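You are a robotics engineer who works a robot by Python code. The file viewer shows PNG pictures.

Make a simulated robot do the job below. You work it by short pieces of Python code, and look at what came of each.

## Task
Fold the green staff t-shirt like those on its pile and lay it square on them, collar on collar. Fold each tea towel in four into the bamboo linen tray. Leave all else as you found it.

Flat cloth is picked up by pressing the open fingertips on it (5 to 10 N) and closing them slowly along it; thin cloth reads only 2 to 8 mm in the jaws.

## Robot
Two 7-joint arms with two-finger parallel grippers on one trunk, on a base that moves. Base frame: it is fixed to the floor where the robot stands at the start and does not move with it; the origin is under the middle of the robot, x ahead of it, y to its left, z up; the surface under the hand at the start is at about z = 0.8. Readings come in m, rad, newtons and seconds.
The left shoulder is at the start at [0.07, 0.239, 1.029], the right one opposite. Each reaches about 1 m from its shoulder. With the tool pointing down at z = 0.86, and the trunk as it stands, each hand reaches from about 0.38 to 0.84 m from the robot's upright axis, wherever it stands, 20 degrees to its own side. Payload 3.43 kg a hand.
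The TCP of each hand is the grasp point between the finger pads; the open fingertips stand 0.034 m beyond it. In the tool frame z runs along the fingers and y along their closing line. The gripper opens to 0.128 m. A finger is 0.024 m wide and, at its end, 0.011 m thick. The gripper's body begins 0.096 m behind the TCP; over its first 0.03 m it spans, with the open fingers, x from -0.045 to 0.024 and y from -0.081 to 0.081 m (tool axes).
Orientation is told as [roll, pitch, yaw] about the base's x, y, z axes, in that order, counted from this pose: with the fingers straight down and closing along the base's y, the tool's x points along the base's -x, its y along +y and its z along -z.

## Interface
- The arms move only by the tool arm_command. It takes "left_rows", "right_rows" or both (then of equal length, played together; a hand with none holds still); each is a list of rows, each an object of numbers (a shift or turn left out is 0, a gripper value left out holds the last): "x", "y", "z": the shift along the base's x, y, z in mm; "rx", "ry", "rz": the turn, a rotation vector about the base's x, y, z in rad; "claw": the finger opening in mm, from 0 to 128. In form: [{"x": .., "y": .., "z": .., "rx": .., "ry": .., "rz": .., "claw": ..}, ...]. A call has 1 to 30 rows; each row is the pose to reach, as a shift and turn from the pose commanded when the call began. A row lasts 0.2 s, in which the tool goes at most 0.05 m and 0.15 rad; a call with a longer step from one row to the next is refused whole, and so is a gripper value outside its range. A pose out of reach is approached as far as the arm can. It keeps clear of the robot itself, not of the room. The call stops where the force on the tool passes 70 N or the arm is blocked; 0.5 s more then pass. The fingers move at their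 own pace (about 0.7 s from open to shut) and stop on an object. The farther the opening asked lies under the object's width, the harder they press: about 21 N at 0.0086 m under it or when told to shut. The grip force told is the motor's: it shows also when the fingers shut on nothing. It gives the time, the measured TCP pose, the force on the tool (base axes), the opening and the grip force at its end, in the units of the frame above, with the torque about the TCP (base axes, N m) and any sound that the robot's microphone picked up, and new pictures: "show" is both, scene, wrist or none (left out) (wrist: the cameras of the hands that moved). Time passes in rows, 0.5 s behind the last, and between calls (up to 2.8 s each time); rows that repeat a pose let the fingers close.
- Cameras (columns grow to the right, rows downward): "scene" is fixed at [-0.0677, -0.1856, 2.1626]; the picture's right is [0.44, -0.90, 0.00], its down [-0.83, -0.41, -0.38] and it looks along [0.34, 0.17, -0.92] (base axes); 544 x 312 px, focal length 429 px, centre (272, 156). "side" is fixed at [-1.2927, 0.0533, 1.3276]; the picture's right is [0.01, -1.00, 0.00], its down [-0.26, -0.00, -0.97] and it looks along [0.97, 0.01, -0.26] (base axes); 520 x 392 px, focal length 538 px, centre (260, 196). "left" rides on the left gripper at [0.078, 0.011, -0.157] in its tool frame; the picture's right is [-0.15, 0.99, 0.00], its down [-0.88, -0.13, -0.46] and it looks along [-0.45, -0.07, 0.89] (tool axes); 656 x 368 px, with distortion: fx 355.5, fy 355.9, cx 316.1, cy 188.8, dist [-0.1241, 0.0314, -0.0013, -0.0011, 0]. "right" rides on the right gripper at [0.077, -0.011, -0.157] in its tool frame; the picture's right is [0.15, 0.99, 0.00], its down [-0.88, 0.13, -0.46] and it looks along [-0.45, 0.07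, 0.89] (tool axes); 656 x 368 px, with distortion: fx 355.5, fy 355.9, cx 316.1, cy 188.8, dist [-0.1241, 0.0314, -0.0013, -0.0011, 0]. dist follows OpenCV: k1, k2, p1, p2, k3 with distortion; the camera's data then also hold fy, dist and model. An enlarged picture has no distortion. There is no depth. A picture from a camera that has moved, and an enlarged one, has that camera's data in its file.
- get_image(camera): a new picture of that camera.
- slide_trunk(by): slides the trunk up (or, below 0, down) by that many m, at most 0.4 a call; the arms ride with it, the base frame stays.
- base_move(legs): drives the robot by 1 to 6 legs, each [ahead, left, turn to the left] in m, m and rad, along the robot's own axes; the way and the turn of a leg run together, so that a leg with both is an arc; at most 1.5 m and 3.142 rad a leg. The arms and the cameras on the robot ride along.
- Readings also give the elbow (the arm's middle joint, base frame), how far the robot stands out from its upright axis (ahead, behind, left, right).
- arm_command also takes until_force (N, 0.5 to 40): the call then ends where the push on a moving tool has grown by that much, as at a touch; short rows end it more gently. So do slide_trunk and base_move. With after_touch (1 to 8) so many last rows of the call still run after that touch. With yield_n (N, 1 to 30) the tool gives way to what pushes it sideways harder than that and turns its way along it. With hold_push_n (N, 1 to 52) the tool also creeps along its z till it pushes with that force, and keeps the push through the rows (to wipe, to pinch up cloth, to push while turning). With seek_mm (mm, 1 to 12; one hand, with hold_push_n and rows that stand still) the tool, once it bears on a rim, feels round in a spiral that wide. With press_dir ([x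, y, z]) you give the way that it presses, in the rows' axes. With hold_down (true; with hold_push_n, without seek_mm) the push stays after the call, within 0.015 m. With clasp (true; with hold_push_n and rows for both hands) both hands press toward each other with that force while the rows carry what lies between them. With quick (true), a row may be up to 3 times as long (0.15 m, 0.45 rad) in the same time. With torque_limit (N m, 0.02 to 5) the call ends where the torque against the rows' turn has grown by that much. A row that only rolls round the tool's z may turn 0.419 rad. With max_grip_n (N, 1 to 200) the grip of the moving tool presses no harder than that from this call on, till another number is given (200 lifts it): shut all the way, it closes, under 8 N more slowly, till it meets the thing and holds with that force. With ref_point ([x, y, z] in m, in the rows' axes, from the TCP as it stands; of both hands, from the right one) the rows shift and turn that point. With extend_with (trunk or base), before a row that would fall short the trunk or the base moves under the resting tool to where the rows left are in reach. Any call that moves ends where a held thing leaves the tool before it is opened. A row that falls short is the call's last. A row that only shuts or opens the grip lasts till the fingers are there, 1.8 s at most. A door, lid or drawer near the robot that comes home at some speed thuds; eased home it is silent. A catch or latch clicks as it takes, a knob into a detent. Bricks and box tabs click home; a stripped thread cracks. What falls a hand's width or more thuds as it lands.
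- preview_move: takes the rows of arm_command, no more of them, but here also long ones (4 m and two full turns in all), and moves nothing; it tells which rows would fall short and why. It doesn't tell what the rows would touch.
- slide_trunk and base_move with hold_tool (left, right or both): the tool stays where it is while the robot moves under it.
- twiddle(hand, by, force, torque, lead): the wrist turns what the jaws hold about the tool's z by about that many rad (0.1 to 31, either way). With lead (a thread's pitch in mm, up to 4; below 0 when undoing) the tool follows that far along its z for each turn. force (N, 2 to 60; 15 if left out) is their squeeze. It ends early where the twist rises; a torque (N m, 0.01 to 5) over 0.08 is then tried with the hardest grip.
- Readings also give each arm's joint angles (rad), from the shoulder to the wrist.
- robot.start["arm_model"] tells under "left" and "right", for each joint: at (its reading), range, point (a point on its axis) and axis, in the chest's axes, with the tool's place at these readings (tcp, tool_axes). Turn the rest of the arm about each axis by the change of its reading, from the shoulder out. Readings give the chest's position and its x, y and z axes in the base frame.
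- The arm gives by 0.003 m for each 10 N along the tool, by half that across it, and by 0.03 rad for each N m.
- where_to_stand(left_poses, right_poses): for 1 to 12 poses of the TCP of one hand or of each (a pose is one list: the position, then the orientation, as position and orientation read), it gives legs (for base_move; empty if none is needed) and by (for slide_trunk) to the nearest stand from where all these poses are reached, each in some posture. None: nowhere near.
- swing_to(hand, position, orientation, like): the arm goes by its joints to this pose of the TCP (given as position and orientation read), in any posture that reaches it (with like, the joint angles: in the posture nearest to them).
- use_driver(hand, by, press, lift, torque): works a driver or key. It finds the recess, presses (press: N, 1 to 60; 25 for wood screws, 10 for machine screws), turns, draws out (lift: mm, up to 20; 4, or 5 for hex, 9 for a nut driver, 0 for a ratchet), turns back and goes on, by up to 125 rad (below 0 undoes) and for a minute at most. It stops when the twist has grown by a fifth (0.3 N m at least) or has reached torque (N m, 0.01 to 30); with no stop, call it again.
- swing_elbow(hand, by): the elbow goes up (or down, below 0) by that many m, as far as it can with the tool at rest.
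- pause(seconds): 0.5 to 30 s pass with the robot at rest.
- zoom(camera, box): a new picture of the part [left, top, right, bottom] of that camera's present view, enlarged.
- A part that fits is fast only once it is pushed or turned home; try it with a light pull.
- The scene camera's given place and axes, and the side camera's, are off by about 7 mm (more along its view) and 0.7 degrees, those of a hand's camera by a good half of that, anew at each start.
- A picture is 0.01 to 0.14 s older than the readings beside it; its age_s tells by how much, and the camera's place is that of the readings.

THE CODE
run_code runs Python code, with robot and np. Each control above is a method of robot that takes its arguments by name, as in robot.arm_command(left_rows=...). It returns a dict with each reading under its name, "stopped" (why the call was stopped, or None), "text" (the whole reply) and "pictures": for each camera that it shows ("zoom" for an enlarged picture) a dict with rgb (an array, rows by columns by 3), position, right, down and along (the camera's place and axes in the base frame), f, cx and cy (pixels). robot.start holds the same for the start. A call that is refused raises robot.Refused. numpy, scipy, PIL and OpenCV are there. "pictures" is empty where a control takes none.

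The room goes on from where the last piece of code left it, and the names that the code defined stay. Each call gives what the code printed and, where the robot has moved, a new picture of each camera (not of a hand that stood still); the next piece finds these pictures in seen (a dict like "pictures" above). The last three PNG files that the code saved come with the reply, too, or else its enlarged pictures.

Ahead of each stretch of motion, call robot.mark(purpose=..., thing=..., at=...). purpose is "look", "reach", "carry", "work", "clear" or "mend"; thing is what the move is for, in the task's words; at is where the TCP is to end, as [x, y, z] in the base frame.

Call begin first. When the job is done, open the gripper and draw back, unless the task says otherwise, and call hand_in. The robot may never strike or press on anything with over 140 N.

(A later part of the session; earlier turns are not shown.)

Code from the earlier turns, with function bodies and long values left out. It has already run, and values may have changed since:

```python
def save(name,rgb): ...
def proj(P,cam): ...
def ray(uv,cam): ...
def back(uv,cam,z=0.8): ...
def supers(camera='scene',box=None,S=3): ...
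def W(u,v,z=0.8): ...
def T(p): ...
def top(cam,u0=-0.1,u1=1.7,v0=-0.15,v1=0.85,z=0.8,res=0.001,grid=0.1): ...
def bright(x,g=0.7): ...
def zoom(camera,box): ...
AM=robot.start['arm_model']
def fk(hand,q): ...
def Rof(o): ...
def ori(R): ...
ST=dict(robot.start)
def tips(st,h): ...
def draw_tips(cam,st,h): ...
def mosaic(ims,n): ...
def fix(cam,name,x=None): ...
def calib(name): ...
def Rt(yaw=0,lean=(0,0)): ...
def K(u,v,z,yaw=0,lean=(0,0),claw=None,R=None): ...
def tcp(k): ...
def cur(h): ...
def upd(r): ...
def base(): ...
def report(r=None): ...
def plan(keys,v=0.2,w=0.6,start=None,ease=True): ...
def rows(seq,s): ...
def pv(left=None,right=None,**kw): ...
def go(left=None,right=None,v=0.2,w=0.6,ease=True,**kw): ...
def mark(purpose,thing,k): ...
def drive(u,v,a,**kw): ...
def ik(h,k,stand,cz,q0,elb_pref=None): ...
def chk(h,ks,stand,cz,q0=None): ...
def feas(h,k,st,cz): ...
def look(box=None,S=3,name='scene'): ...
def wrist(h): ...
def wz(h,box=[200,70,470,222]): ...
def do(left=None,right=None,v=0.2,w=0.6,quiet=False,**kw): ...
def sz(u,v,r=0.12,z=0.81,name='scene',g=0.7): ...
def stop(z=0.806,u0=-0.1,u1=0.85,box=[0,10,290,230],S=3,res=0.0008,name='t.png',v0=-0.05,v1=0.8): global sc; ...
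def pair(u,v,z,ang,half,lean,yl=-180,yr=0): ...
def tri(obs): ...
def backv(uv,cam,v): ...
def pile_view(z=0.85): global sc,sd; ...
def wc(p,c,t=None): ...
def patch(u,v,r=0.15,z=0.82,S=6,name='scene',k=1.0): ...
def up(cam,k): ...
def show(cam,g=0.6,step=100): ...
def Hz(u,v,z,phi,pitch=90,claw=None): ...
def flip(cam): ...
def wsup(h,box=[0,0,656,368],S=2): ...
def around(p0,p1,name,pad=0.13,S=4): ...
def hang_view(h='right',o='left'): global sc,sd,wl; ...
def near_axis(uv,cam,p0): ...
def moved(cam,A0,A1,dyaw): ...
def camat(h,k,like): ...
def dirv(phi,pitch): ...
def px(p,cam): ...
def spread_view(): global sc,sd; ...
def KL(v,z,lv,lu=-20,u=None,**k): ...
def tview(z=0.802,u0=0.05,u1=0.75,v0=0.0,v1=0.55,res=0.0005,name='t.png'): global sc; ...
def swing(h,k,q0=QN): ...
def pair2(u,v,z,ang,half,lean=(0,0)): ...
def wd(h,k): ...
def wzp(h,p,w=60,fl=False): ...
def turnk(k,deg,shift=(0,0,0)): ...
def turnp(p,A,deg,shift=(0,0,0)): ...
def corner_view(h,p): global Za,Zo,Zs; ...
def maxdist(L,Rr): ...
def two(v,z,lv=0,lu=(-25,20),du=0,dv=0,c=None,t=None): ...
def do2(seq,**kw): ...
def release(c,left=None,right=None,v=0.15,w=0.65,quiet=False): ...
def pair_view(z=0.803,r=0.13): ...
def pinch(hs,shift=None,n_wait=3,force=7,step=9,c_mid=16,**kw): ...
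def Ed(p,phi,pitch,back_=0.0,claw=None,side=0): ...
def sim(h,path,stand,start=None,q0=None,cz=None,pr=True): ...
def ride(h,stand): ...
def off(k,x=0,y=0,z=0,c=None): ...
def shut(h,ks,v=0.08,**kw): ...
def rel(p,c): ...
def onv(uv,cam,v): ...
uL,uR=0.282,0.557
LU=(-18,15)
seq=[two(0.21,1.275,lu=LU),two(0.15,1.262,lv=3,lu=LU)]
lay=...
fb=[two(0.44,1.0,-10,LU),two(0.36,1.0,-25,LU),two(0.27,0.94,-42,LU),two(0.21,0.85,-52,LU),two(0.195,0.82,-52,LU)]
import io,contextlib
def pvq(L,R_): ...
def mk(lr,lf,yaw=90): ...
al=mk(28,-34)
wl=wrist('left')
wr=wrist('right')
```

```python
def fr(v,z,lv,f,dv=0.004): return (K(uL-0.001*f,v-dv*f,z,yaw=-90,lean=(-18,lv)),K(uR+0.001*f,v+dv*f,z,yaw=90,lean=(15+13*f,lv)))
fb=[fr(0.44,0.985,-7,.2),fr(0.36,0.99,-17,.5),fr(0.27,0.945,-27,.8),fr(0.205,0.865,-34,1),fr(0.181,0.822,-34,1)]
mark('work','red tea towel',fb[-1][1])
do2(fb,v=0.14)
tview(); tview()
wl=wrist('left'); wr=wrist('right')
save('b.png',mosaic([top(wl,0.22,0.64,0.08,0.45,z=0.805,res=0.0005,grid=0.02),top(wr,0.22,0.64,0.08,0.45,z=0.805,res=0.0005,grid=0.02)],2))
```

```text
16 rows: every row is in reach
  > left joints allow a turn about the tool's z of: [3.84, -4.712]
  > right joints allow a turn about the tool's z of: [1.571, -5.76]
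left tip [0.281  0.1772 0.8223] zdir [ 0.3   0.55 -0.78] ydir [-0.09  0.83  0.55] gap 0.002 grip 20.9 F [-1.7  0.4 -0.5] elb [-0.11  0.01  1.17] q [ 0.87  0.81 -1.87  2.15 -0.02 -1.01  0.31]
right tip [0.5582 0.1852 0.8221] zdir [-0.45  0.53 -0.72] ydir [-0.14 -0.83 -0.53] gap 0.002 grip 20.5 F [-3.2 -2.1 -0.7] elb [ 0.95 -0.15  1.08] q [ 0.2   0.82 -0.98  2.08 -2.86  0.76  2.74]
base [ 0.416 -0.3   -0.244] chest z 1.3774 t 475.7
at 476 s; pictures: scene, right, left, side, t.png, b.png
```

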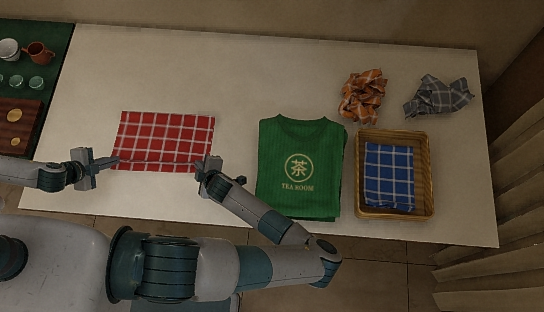

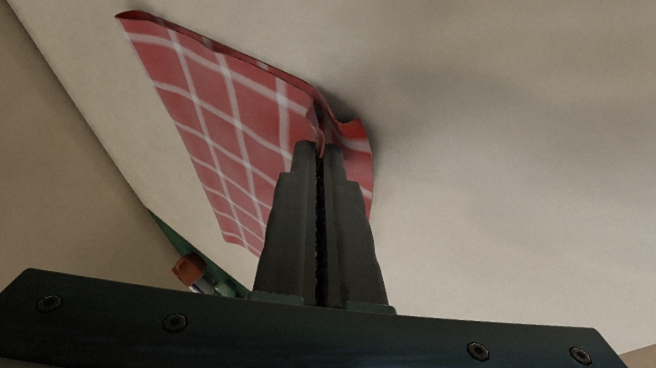

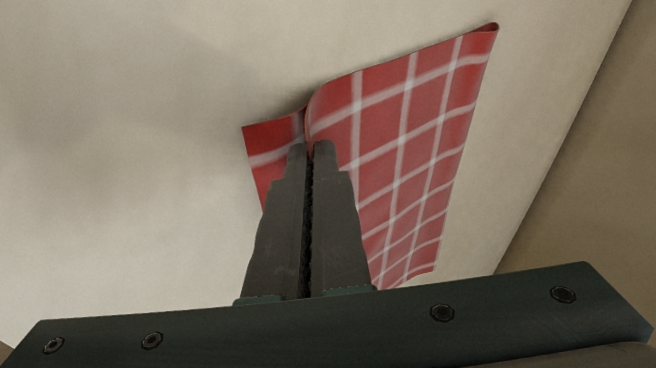

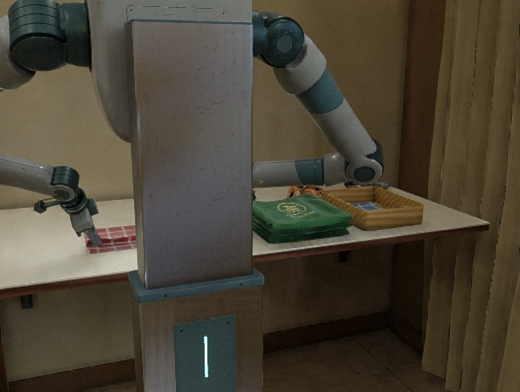

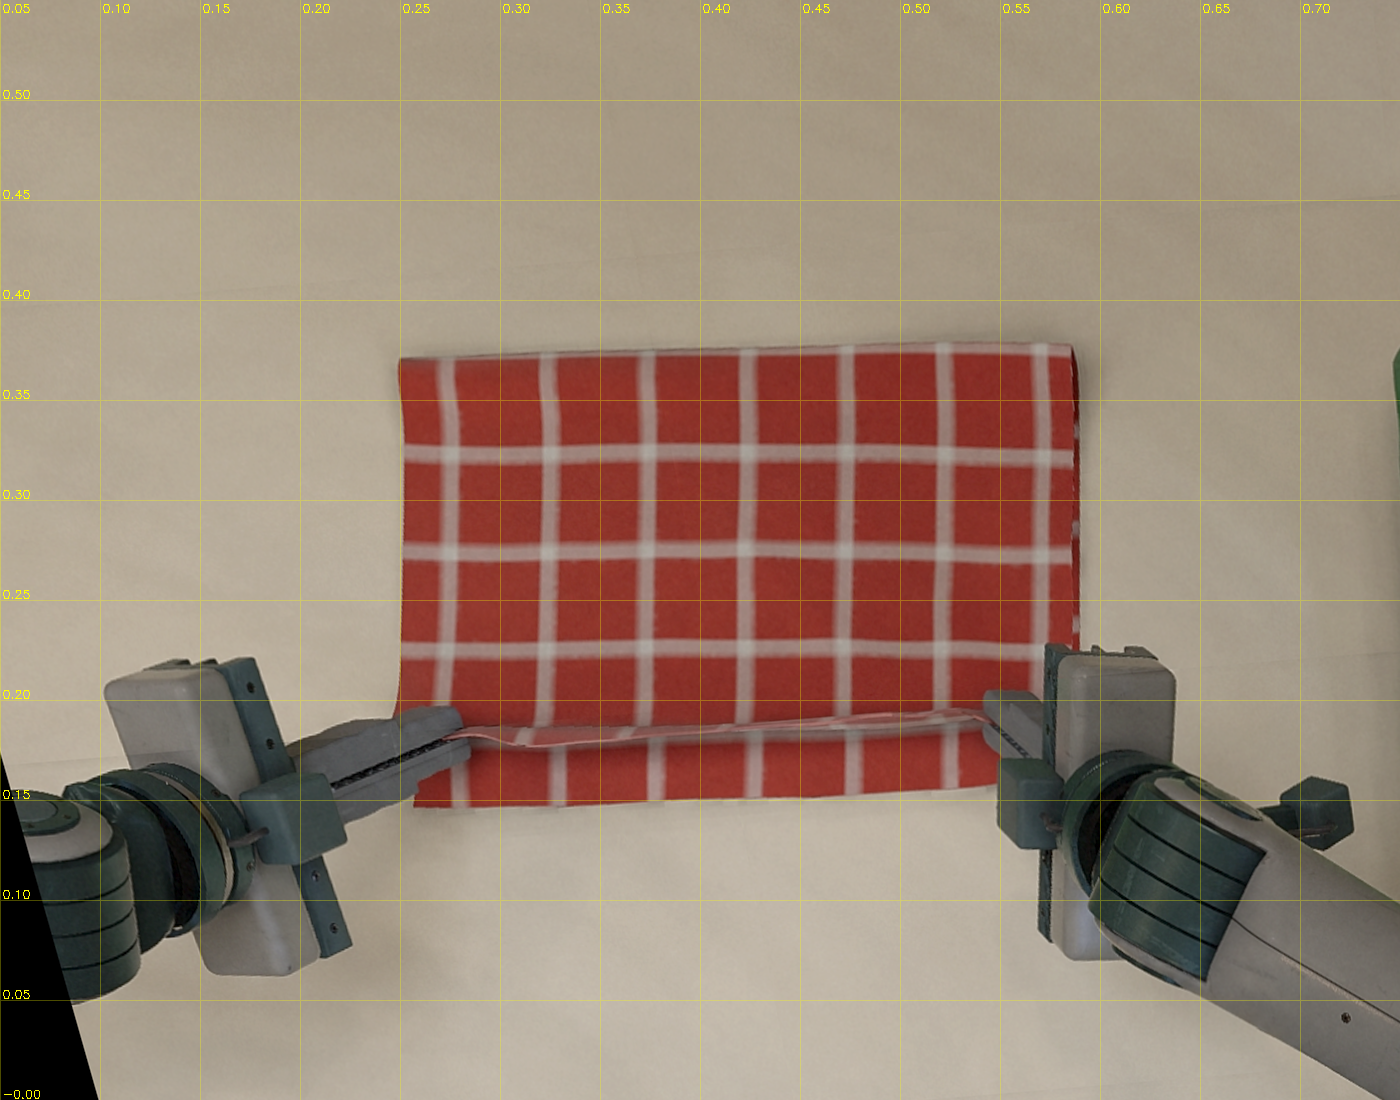

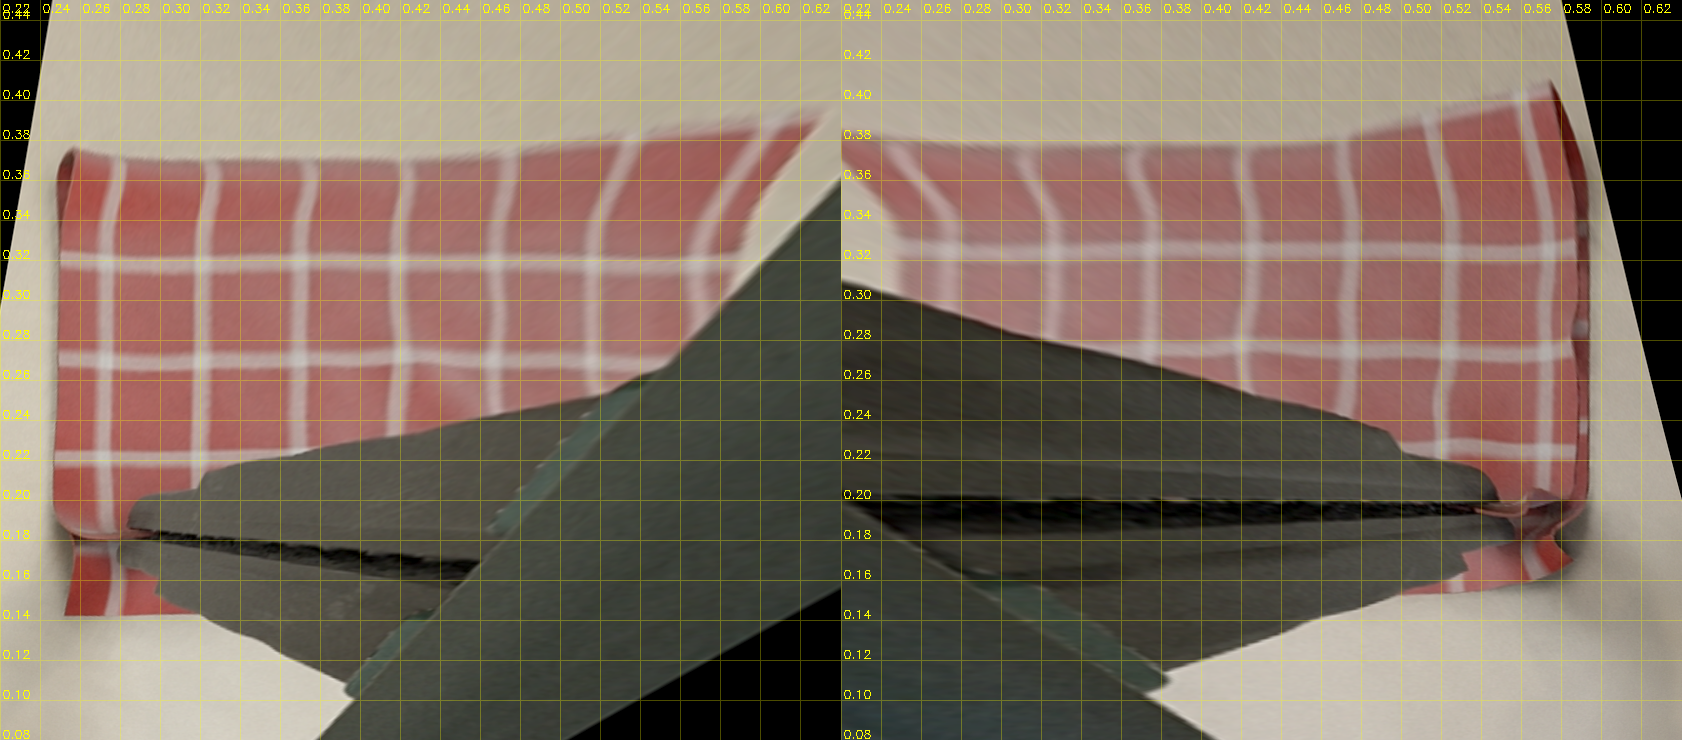

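```python
fb=[fr(0.215,0.875,-32,1),fr(0.28,0.955,-26,.9),fr(0.345,0.99,-20,.7),fr(0.282,0.945,-27,.9),fr(0.217,0.865,-34,1),fr(0.193,0.822,-34,1)]
mark('mend','red tea towel',fb[-1][1])
do2(fb,v=0.14)
tview(); tview()
```

```text
19 rows: every row is in reach
  > left joints allow a turn about the tool's z of: [3.84, -4.538]
  > right joints allow a turn about the tool's z of: [1.571, -5.76]
left tip [0.2813 0.1891 0.8222] zdir [ 0.29  0.55 -0.78] ydir [-0.09  0.83  0.55] gap 0.002 grip 20.9 F [-1.   0.2 -0.4] elb [-0.11  0.01  1.17] q [ 0.89  0.8  -1.86  2.13  0.   -1.01  0.3 ]
right tip [0.5582 0.197  0.8221] zdir [-0.44  0.54 -0.72] ydir [-0.14 -0.83 -0.54] gap 0.002 grip 20.6 F [-3.2 -1.7 -0.9] elb [ 0.91 -0.19  1.03] q [ 0.04  0.68 -0.68  2.05 -2.72  0.85  2.42]
base [ 0.416 -0.3   -0.244] chest z 1.3777 t 480.1
at 480 s; pictures: scene, right, left, side, t.png
```

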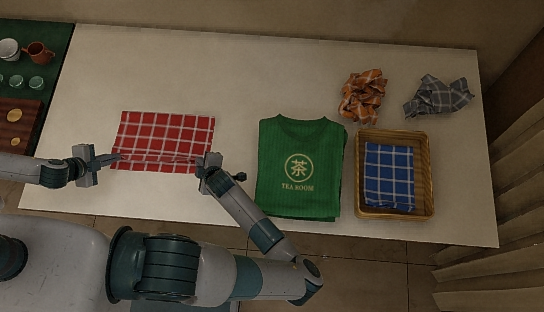

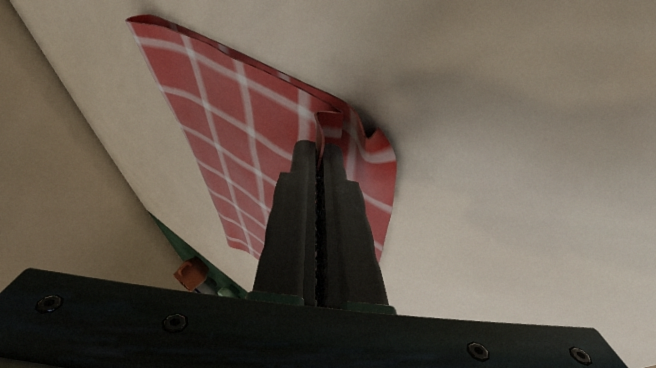

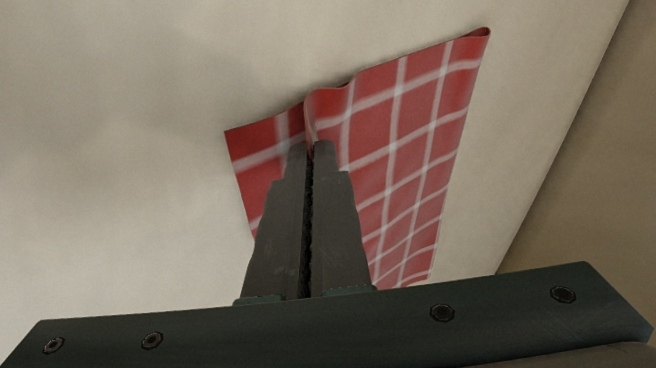

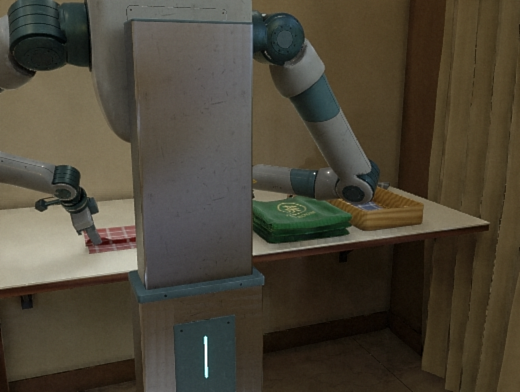

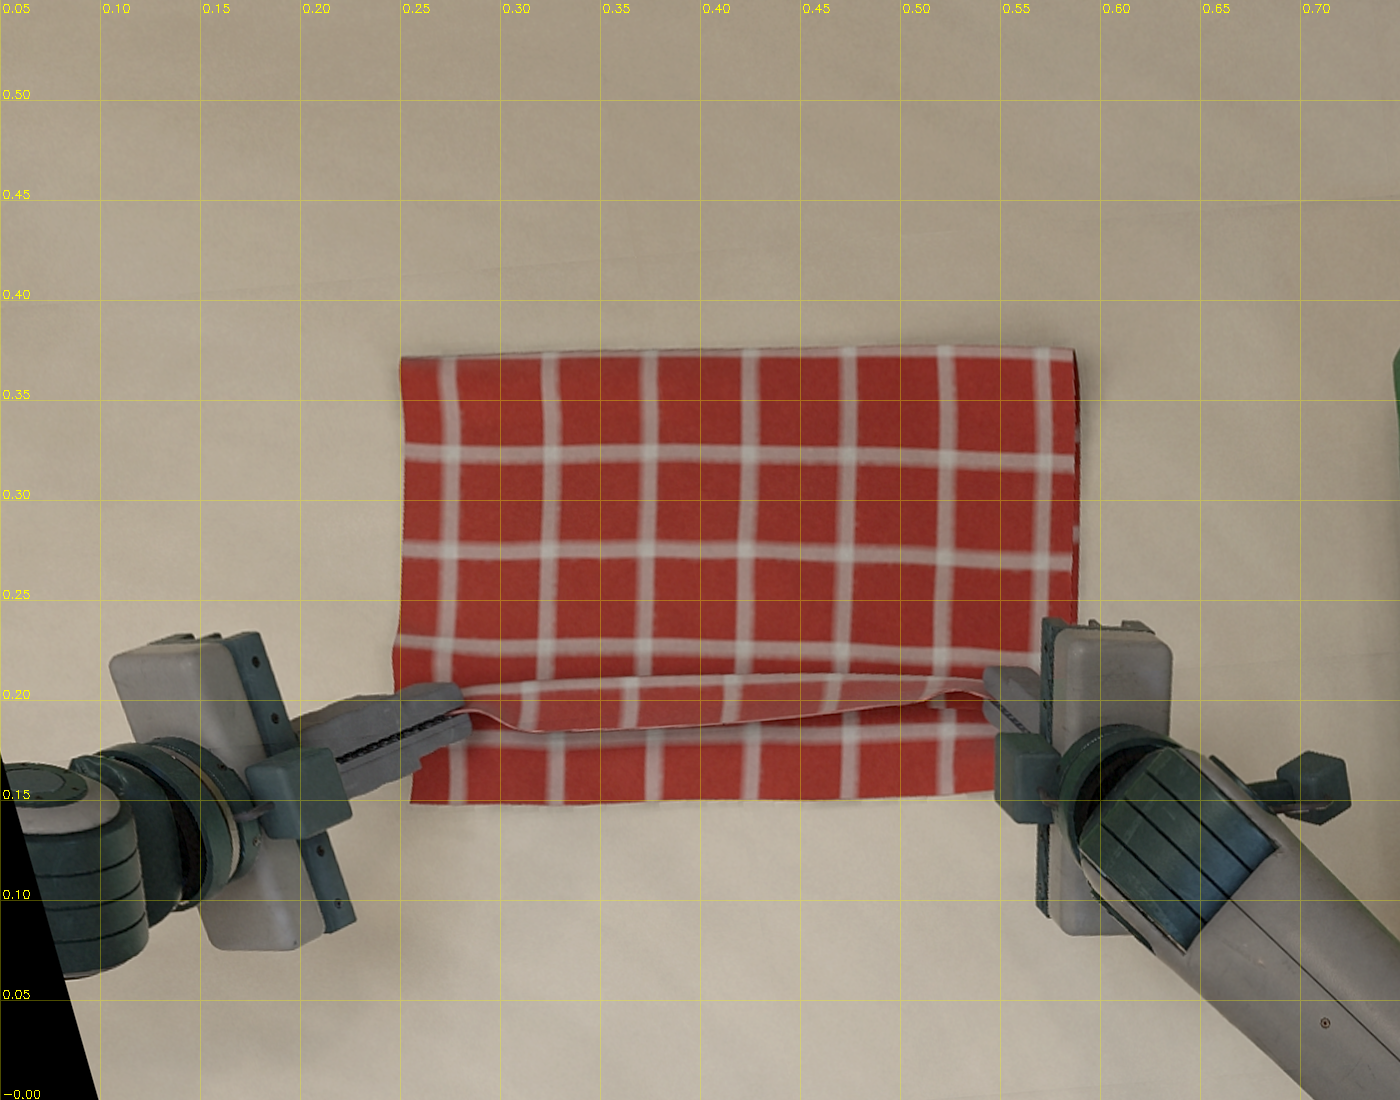

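```python
fb=[fr(0.24,0.895,-29,1),fr(0.36,0.975,-17,.6),fr(0.46,0.965,-5,.3),fr(0.505,0.935,0,.2),fr(0.45,0.965,-7,.3),fr(0.37,0.975,-17,.6),fr(0.285,0.932,-27,.9),fr(0.222,0.86,-34,1),fr(0.191,0.822,-34,1)]
mark('mend','red tea towel',fb[-1][1])
do2(fb,v=0.16)
tview(); tview()
```

```text
27 rows: every row is in reach
  > left joints allow a turn about the tool's z of: [4.014, -4.538]
  > right joints allow a turn about the tool's z of: [1.571, -5.76]
left tip [0.2812 0.1872 0.8222] zdir [ 0.29  0.55 -0.78] ydir [-0.09  0.83  0.55] gap 0.002 grip 21.5 F [-1.8  0.5  0. ] elb [-0.11  0.02  1.17] q [ 0.92  0.8  -1.91  2.13 -0.02 -1.    0.35]
right tip [0.5579 0.1945 0.8217] zdir [-0.44  0.54 -0.72] ydir [-0.14 -0.83 -0.54] gap 0.002 grip 21.4 F [-3.1 -2.  -1.2] elb [ 0.91 -0.2   1.03] q [ 0.04  0.69 -0.7   2.06 -2.73  0.83  2.44]
base [ 0.416 -0.3   -0.244] chest z 1.3775 t 486.4
at 486 s; pictures: scene, side, t.png
```

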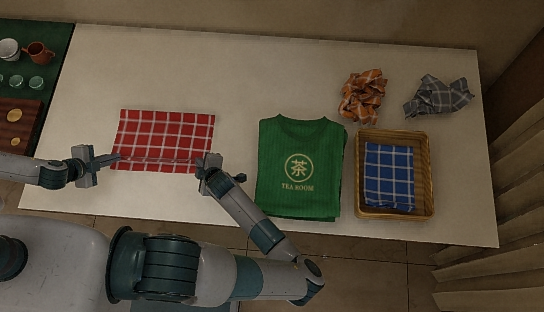

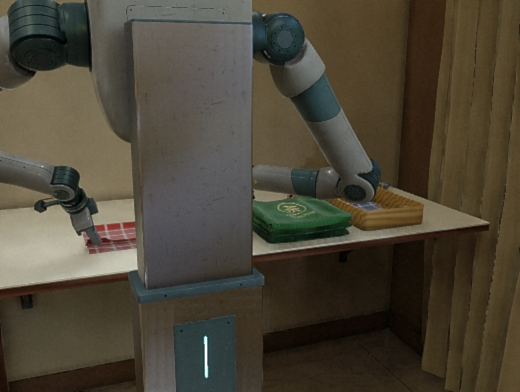

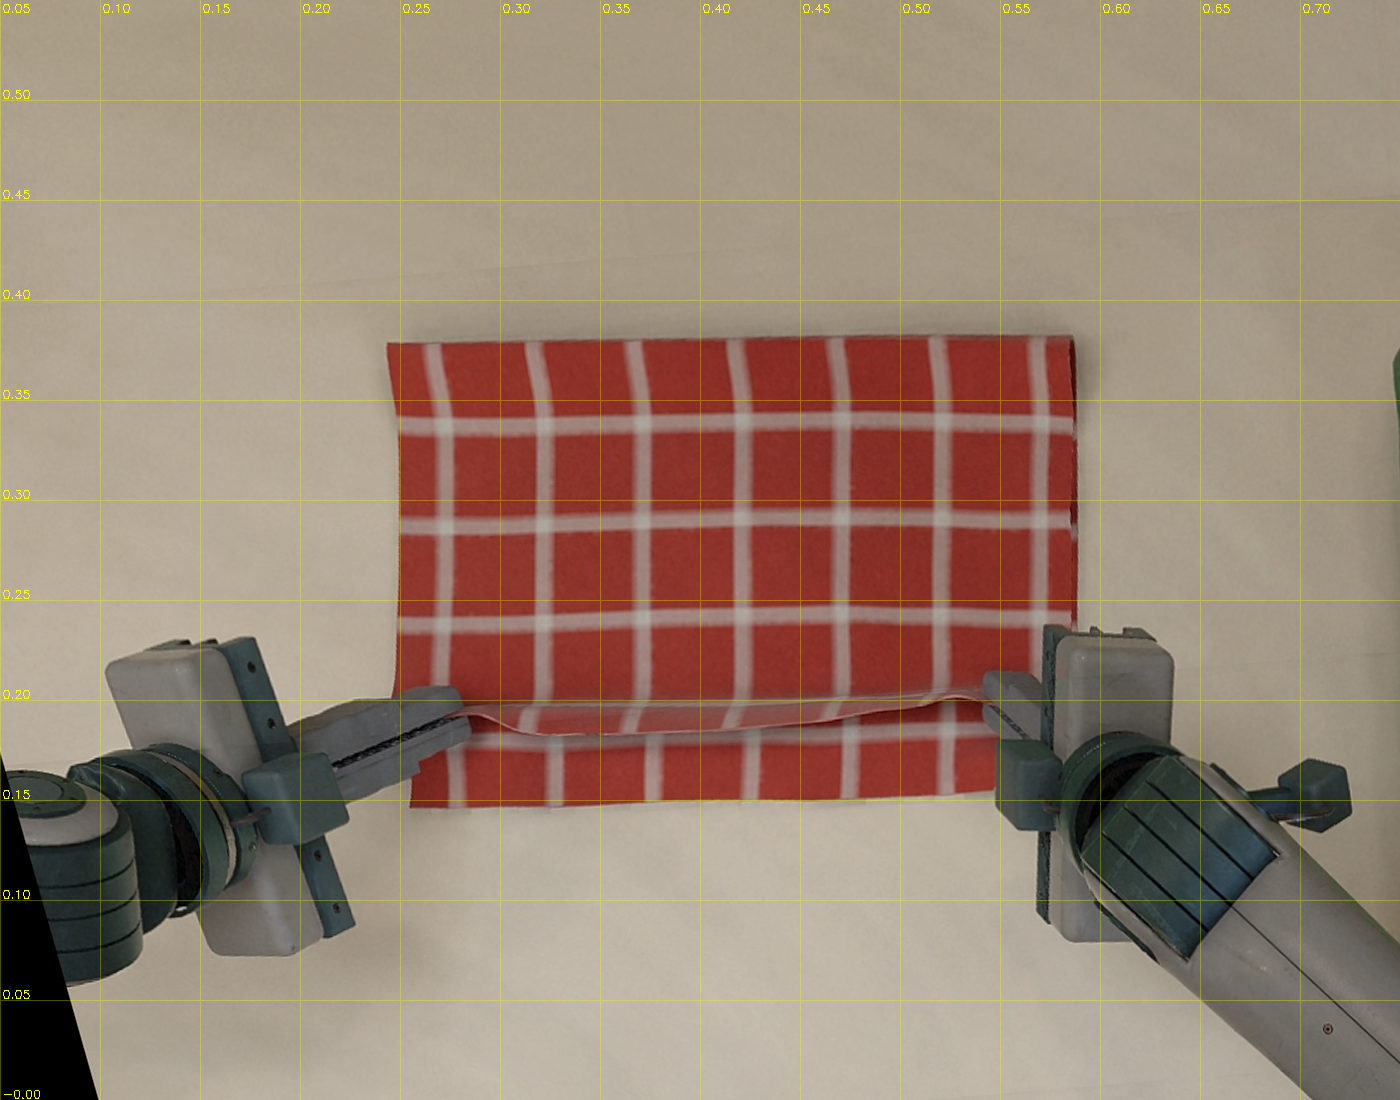

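```python
um=0.421
L=[fr(0.172,0.824,-34,1)[0],K(0.275,0.15,0.86,yaw=-80,lean=(-15,-28),claw=24),K(0.34,0.145,0.89,yaw=-40,lean=(-6,-12),claw=55),K(um,0.151,0.85,yaw=0,lean=(0,0),claw=72)]
R_=[fr(0.172,0.824,-34,1)[1],K(0.565,0.165,0.865,yaw=98,lean=(26,-28),claw=24),K(0.53,0.29,0.90,yaw=140,lean=(12,-12),claw=55),K(um,0.367,0.85,yaw=180,lean=(0,0),claw=72)]
sim('left',L,base()); sim('right',R_,base())
mark('reach','red tea towel',K(um,0.367,0.805))
release(14,L,R_,v=0.18,w=0.68)
pair_view(); pair_view()
```

```text
(np.float64(0.41619431803156287), np.float64(-0.30033271772859227), np.float64(-0.24361109156854913)) n 16 err 0.000 dq 0.13 |q6|min 1.03 elbow u -0.11..0.09 zmin 1.11 end [ 0.87  0.29 -1.43  1.83  0.9  -1.66  1.47]
(np.float64(0.41619431803156287), np.float64(-0.30033271772859227), np.float64(-0.24361109156854913)) n 16 err 0.000 dq 0.16 |q6|min 0.85 elbow u 0.67..0.94 zmin 1.04 end [ 1.02  0.09 -1.26  1.05 -2.17  1.5   0.89]
15 rows: every row is in reach
  > left joints allow a turn about the tool's z of: [4.887, -1.92]
  > right joints allow a turn about the tool's z of: [2.443, -4.014]
left tip [0.421  0.1506 0.8501] zdir [ 0. -0. -1.] ydir [-1. -0. -0.] gap 0.0718 grip 0.0 F [-0.9  0.1  0.8] elb [0.09 0.09 1.11] q [ 0.85  0.29 -1.42  1.86  0.89 -1.68  1.48]
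right tip [0.4212 0.3669 0.8497] zdir [-0. -0. -1.] ydir [ 1. -0. -0.] gap 0.0718 grip 0.1 F [-5.  -1.7  0.9] elb [0.67 0.14 1.16] q [ 1.01  0.1  -1.25  1.1  -2.18  1.52  0.91]
base [ 0.416 -0.3   -0.244] chest z 1.3775 t 490.4
at 490 s; pictures: scene, right, left, side, a.png
```

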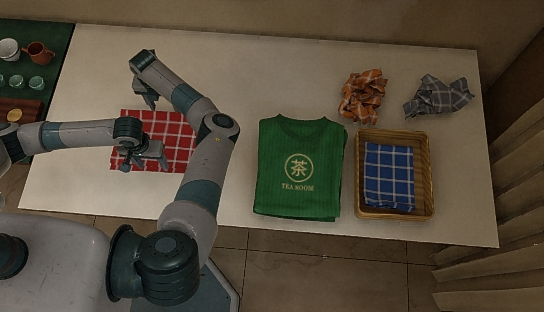

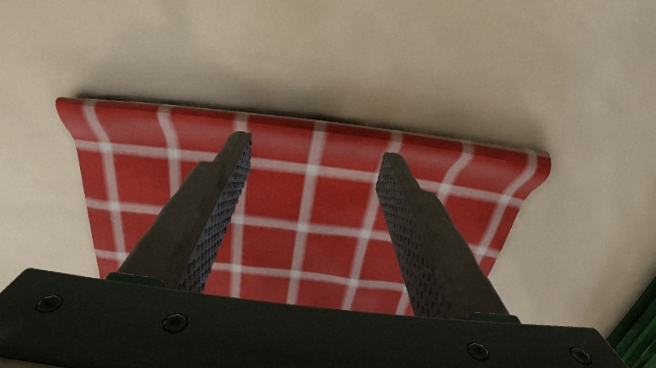

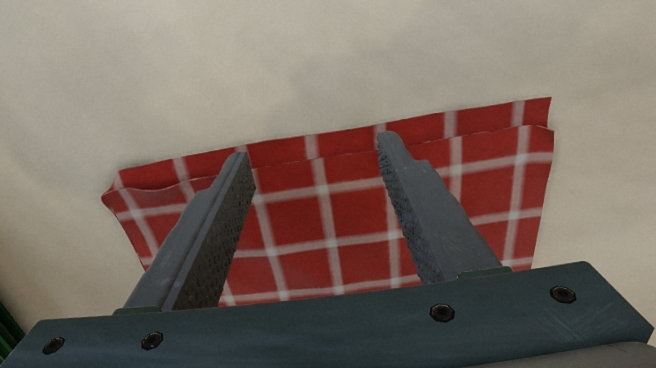

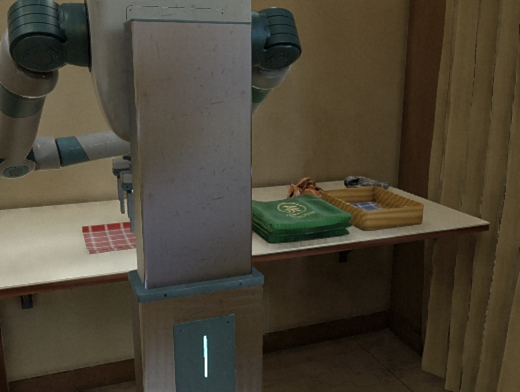

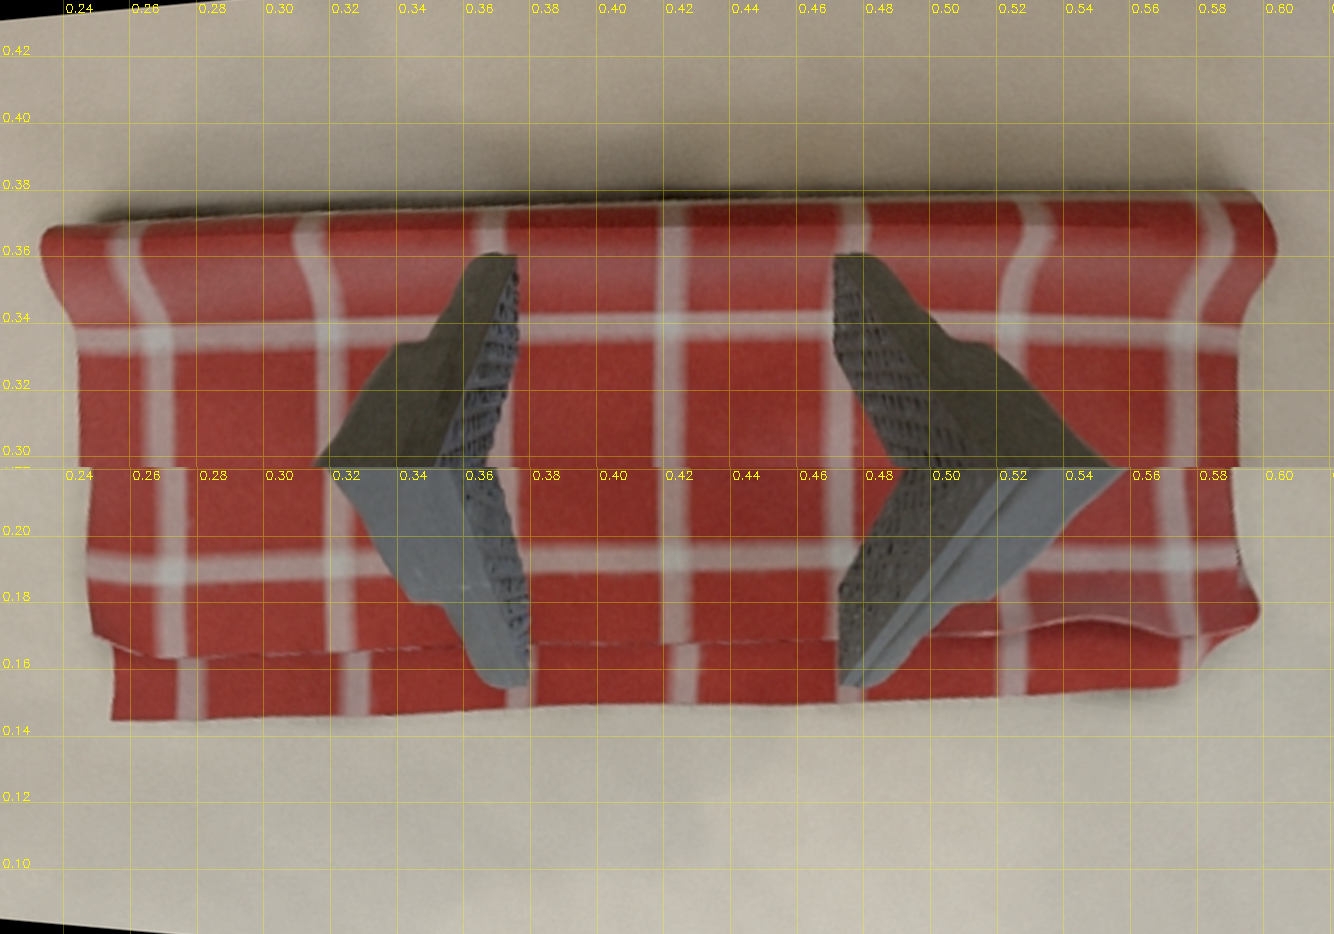

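```python
um=0.4205; vN,vF=0.1525,0.364
mark('work','red tea towel',K(um,vF,0.86,yaw=180))
do([K(um,vN,0.806,yaw=0)],[K(um,vF,0.808,yaw=180)],v=0.1,quiet=True)
r=pinch(['left','right'],force=7); report(r)
Hh=(vF-vN)/2-0.001; vc=(vF+vN)/2
if min(ST['left_finger_gap'],ST['right_finger_gap'])>0.0015:
    do2([pair2(um,vc,0.86,0,Hh)],v=0.1)
save('a.png',mosaic([wz('left',[150,40,490,230]),wz('right',[150,40,490,230])],2)); tview(u0=0.2,u1=0.65,v0=0.08,v1=0.5)
```

```text
4 rows: every row is in reach
  > left joints allow a turn about the tool's z of: [4.887, -2.443]
  > right joints allow a turn about the tool's z of: [2.443, -3.84]
left tip [0.4205 0.1534 0.8014] zdir [ 0.    0.01 -1.  ] ydir [-1.  0. -0.] gap 0.0034 grip 21.0 F [-0.9  2.2  6.3] elb [0.09 0.08 1.09] q [ 0.81  0.28 -1.46  1.76  0.82 -1.58  1.43]
right tip [0.4191 0.3648 0.8028] zdir [ 0.  0. -1.] ydir [1. 0. 0.] gap 0.0058 grip 12.0 F [-5.7 -3.5  7.8] elb [0.65 0.13 1.14] q [ 0.97  0.06 -1.28  0.97 -2.2   1.42  0.86]
base [ 0.416 -0.3   -0.244] chest z 1.3777 t 496.1
4 rows: every row is in reach
  > left joints allow a turn about the tool's z of: [4.887, -1.92]
  > right joints allow a turn about the tool's z of: [2.443, -4.014]
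left tip [0.4199 0.1527 0.8577] zdir [-0.   -0.01 -1.  ] ydir [-1. -0.  0.] gap 0.0034 grip 20.8 F [-0.5  0.5 -0.7] elb [0.09 0.09 1.11] q [ 0.86  0.29 -1.4   1.86  0.91 -1.7   1.47]
right tip [0.422  0.363  0.8573] zdir [ 0.  0. -1.] ydir [1. 0. 0.] gap 0.0032 grip 21.4 F [-5.4 -1.7  0.2] elb [0.68 0.14 1.16] q [ 1.02  0.11 -1.26  1.13 -2.17  1.53  0.94]
base [ 0.416 -0.3   -0.244] chest z 1.3777 t 497.9
at 498 s; pictures: scene, right, left, side, a.png, t.png
```

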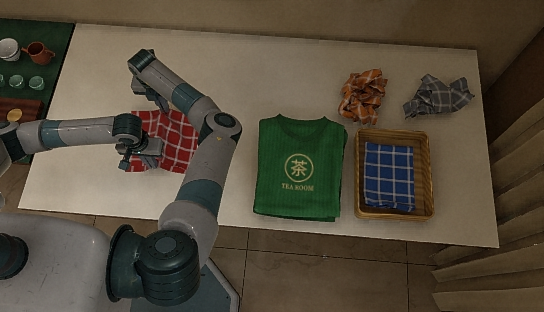

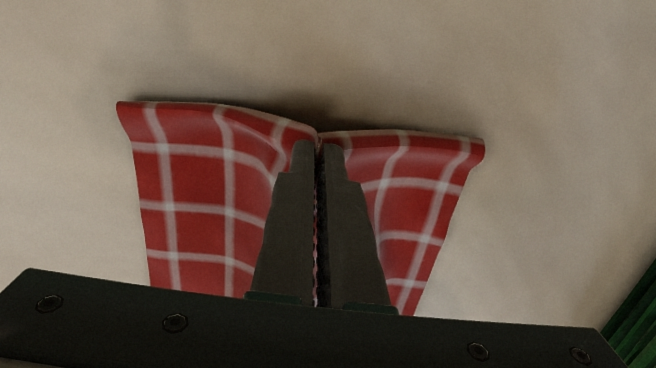

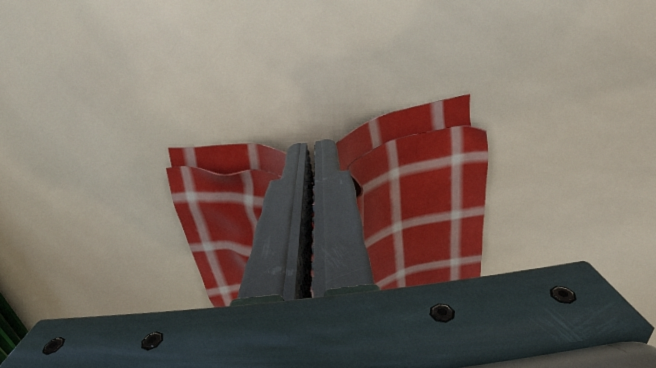

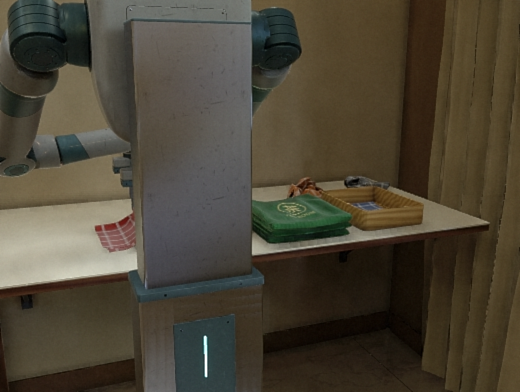

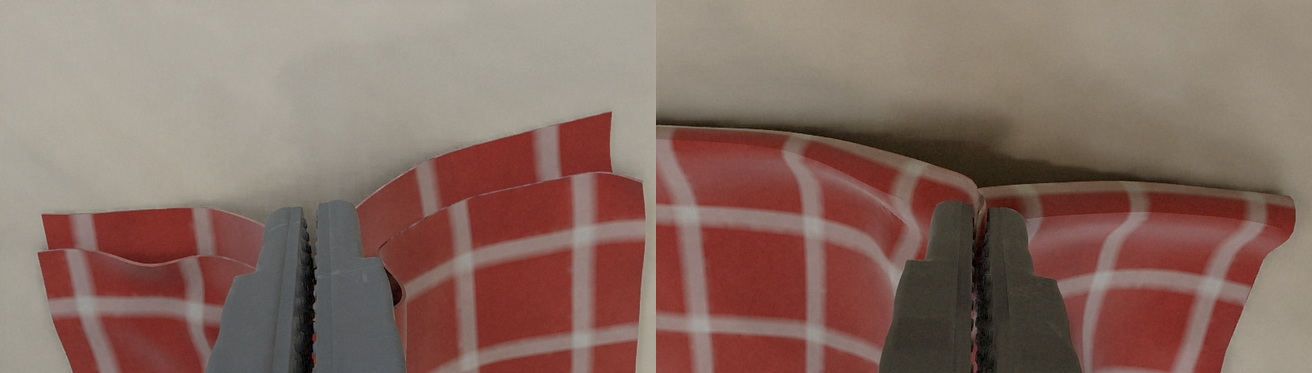

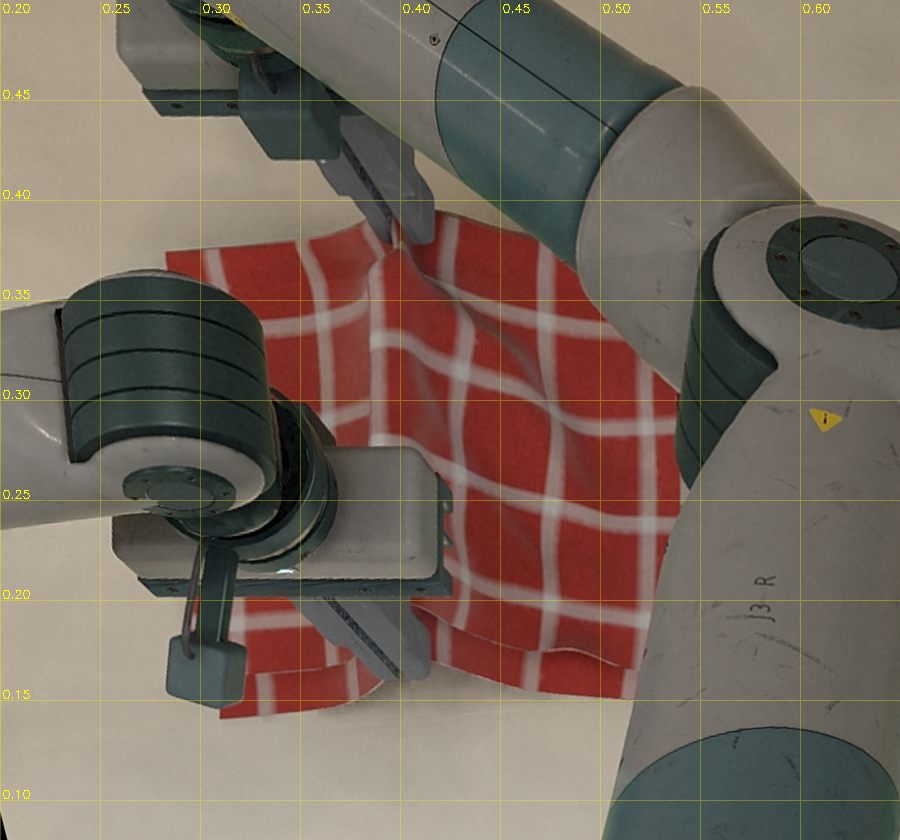

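```python
mark('work','red tea towel',pair2(um,vc+0.02,1.05,0,Hh)[1])
do2([pair2(um,vc,0.96,0,Hh),pair2(um+0.004,vc+0.03,1.05,0,Hh)],v=0.14)
for i in range(2):
    save('a.png',mosaic([wz('left',[170,30,470,200]),wz('right',[170,30,470,200])],2)); s_=patch(um,vc+0.03,r=0.2,z=0.98,S=5); save('b.png',show(s_))
```

```text
9 rows: every row is in reach
  > left joints allow a turn about the tool's z of: [4.538, -1.396]
  > right joints allow a turn about the tool's z of: [2.094, -4.014]
left tip [0.4246 0.1837 1.0496] zdir [-0. -0. -1.] ydir [-1.  0. -0.] gap 0.0034 grip 21.2 F [-0.6  0.2 -0.2] elb [0.09 0.18 1.28] q [ 1.32  0.29 -1.43  1.98  1.37 -1.73  1.66]
right tip [0.424  0.3933 1.0498] zdir [ 0.  0. -1.] ydir [ 1.   -0.01  0.  ] gap 0.0032 grip 20.8 F [-5.6 -2.2  0.1] elb [0.68 0.18 1.26] q [ 1.26  0.13 -1.17  1.23 -1.99  1.79  1.  ]
base [ 0.416 -0.3   -0.244] chest z 1.3775 t 500.2
at 503 s; pictures: scene, right, left, side, a.png, b.png
```

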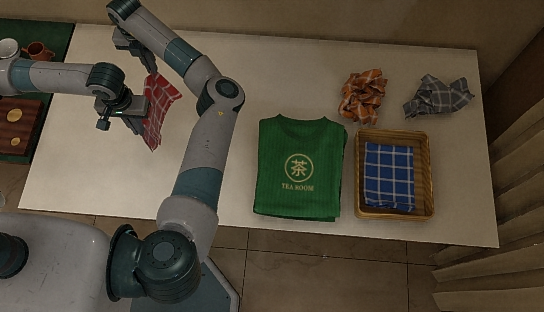

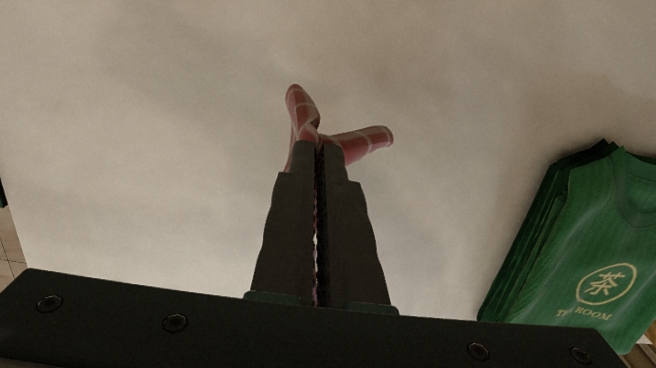

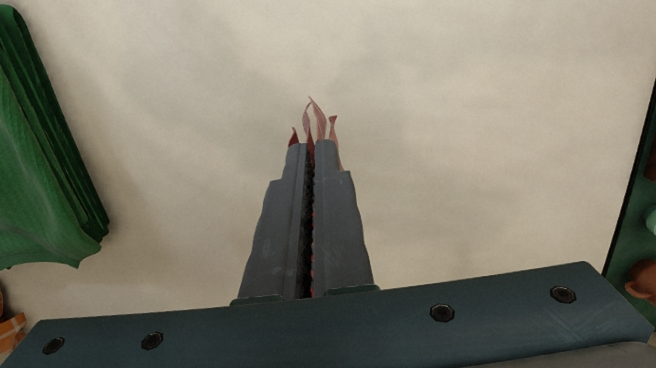

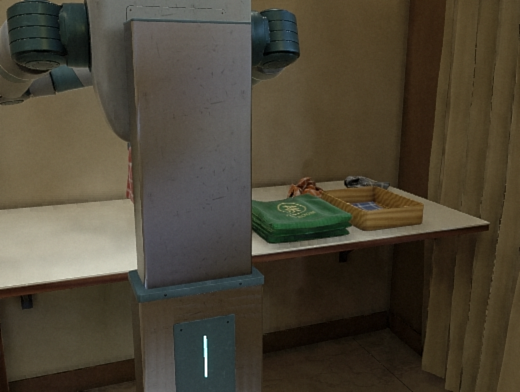

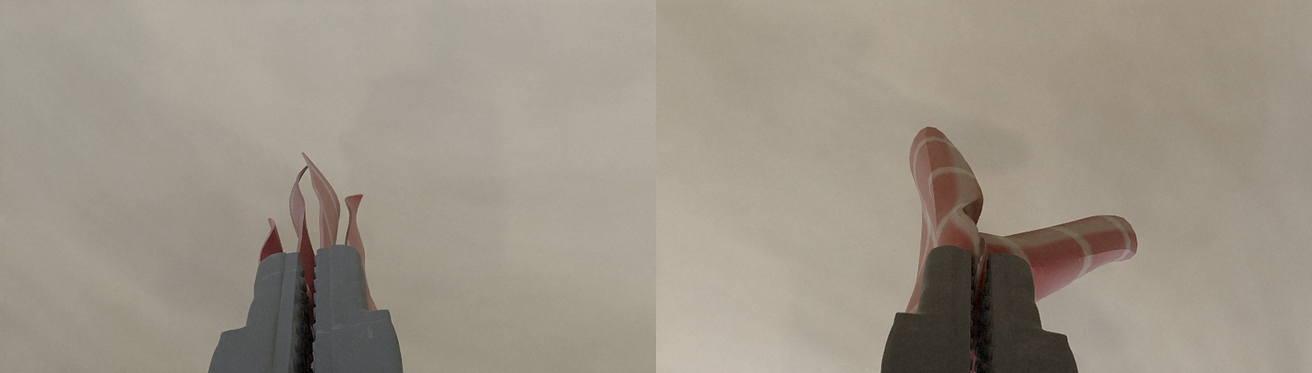

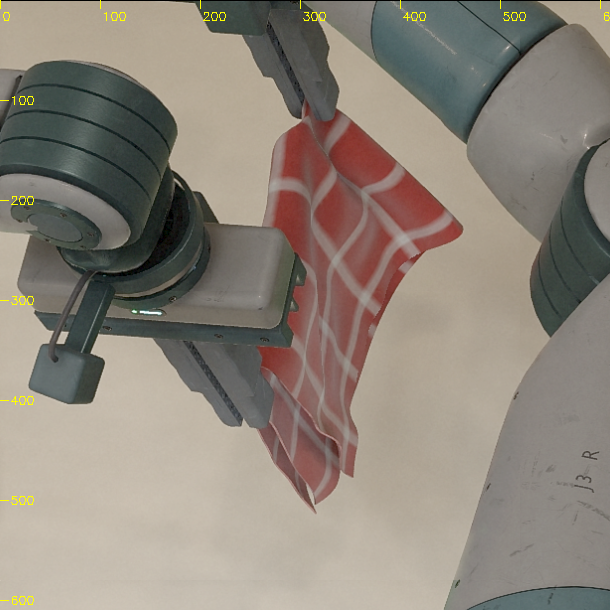

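```python
Zr=zoom('right',[170,30,470,200])
p,e=tri([(np.array((1135-656,240)),Zr),(np.array((462,232)),s_)]); print(T(p).round(3),e)
print(T(back(np.array((930-656,130)),Zr,0.915)).round(3))
Zl=zoom('left',[170,30,470,200])
for a,b in [((304,153),(316,513)),((306,167),(315,503)),((272,219),(355,476))]:
    p,e=tri([(np.array(a),Zl),(np.array(b),s_)]); print(T(p).round(3),np.round(e).tolist())
st=(1.0,-0.32,-15)
sq=[pair2(u,0.193,z,0,Hh,lean=(l,0)) for u,z,l in [(1.26,1.04,-12),(1.285,0.99,-15),(1.29,0.955,-20),(1.263,0.943,-25),(1.23,0.925,-27),(1.195,0.892,-28),(1.165,0.853,-27),(1.150,0.833,-24),(1.126,0.838,-4),(1.13,0.92,0)]]
sim('left',[s[0] for s in sq],st,ride('left',st)); sim('right',[s[1] for s in sq],st,ride('right',st))
```

```text
[0.496 0.376 0.932] [array([-3. ,  1.1]), array([ 1.8, -1. ])]
[0.403 0.407 0.915]
[0.43  0.175 0.913] [[-0.0, 0.0], [-0.0, 0.0]]
[0.43  0.18  0.918] [[-0.0, 0.0], [-0.0, 0.0]]
[0.449 0.204 0.911] [[-0.0, 1.0], [-0.0, 1.0]]
(1.0, -0.32, -15) n 18 err 0.000 dq 0.12 |q6|min 1.11 elbow u 0.71..0.90 zmin 1.12 end [ 1.08  0.26 -1.57  1.98  1.09 -1.64  1.95]
(1.0, -0.32, -15) n 16 err 0.000 dq 0.12 |q6|min 1.53 elbow u 1.26..1.44 zmin 1.16 end [ 1.09  0.1  -1.3   1.28 -2.09  1.63  0.84]
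at 503 s; pictures: 1610_zoom.png, 1611_zoom.png
```

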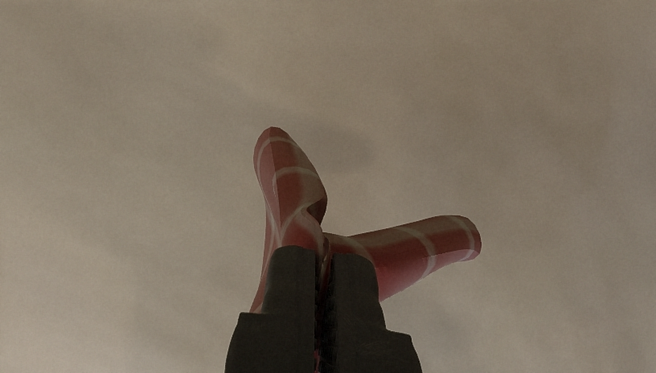

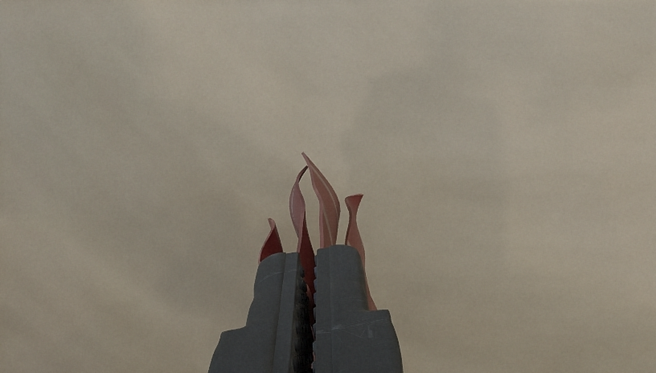

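```python
vc=0.193
mark('carry','red tea towel',pair2(1.15,vc,0.834,0,Hh,lean=(-24,0))[1])
r=drive(1.0,-0.32,-15); print(np.round(base(),3), r.get('stopped'))
do2([pair2(1.26,vc+0.002,1.04,0,Hh,lean=(-12,0)),pair2(1.28,vc,1.0,0,Hh,lean=(-15,0))],v=0.15)
for i in range(2): wl_=wrist('left'); wr_=wrist('right')
save('a.png',mosaic([top(wl_,1.05,1.40,0.0,0.40,z=0.866,res=0.0005,grid=0.02),top(wr_,1.05,1.40,0.0,0.40,z=0.866,res=0.0005,grid=0.02)],2))
```

```text
[  1.009  -0.328 -15.656] None
7 rows: every row is in reach
  > left joints allow a turn about the tool's z of: [5.236, -1.396]
  > right joints allow a turn about the tool's z of: [2.269, -3.84]
left tip [1.2813 0.0878 0.9998] zdir [ 0.26  0.   -0.97] ydir [-0.97  0.   -0.26] gap 0.0034 grip 20.7 F [-0.4  0.4  0.8] elb [0.89 0.19 1.21] q [ 1.16  0.09 -1.44  1.87  1.09 -1.53  1.98]
right tip [1.2813 0.2973 0.9999] zdir [ 0.26 -0.   -0.97] ydir [ 0.97 -0.    0.26] gap 0.0032 grip 20.8 F [-6.   0.1  1.5] elb [1.45 0.05 1.29] q [ 1.35  0.27 -1.52  1.41 -1.95  1.72  0.86]
base [  1.009  -0.328 -15.656] chest z 1.3773 t 509.3
at 511 s; pictures: scene, right, left, side, a.png
```

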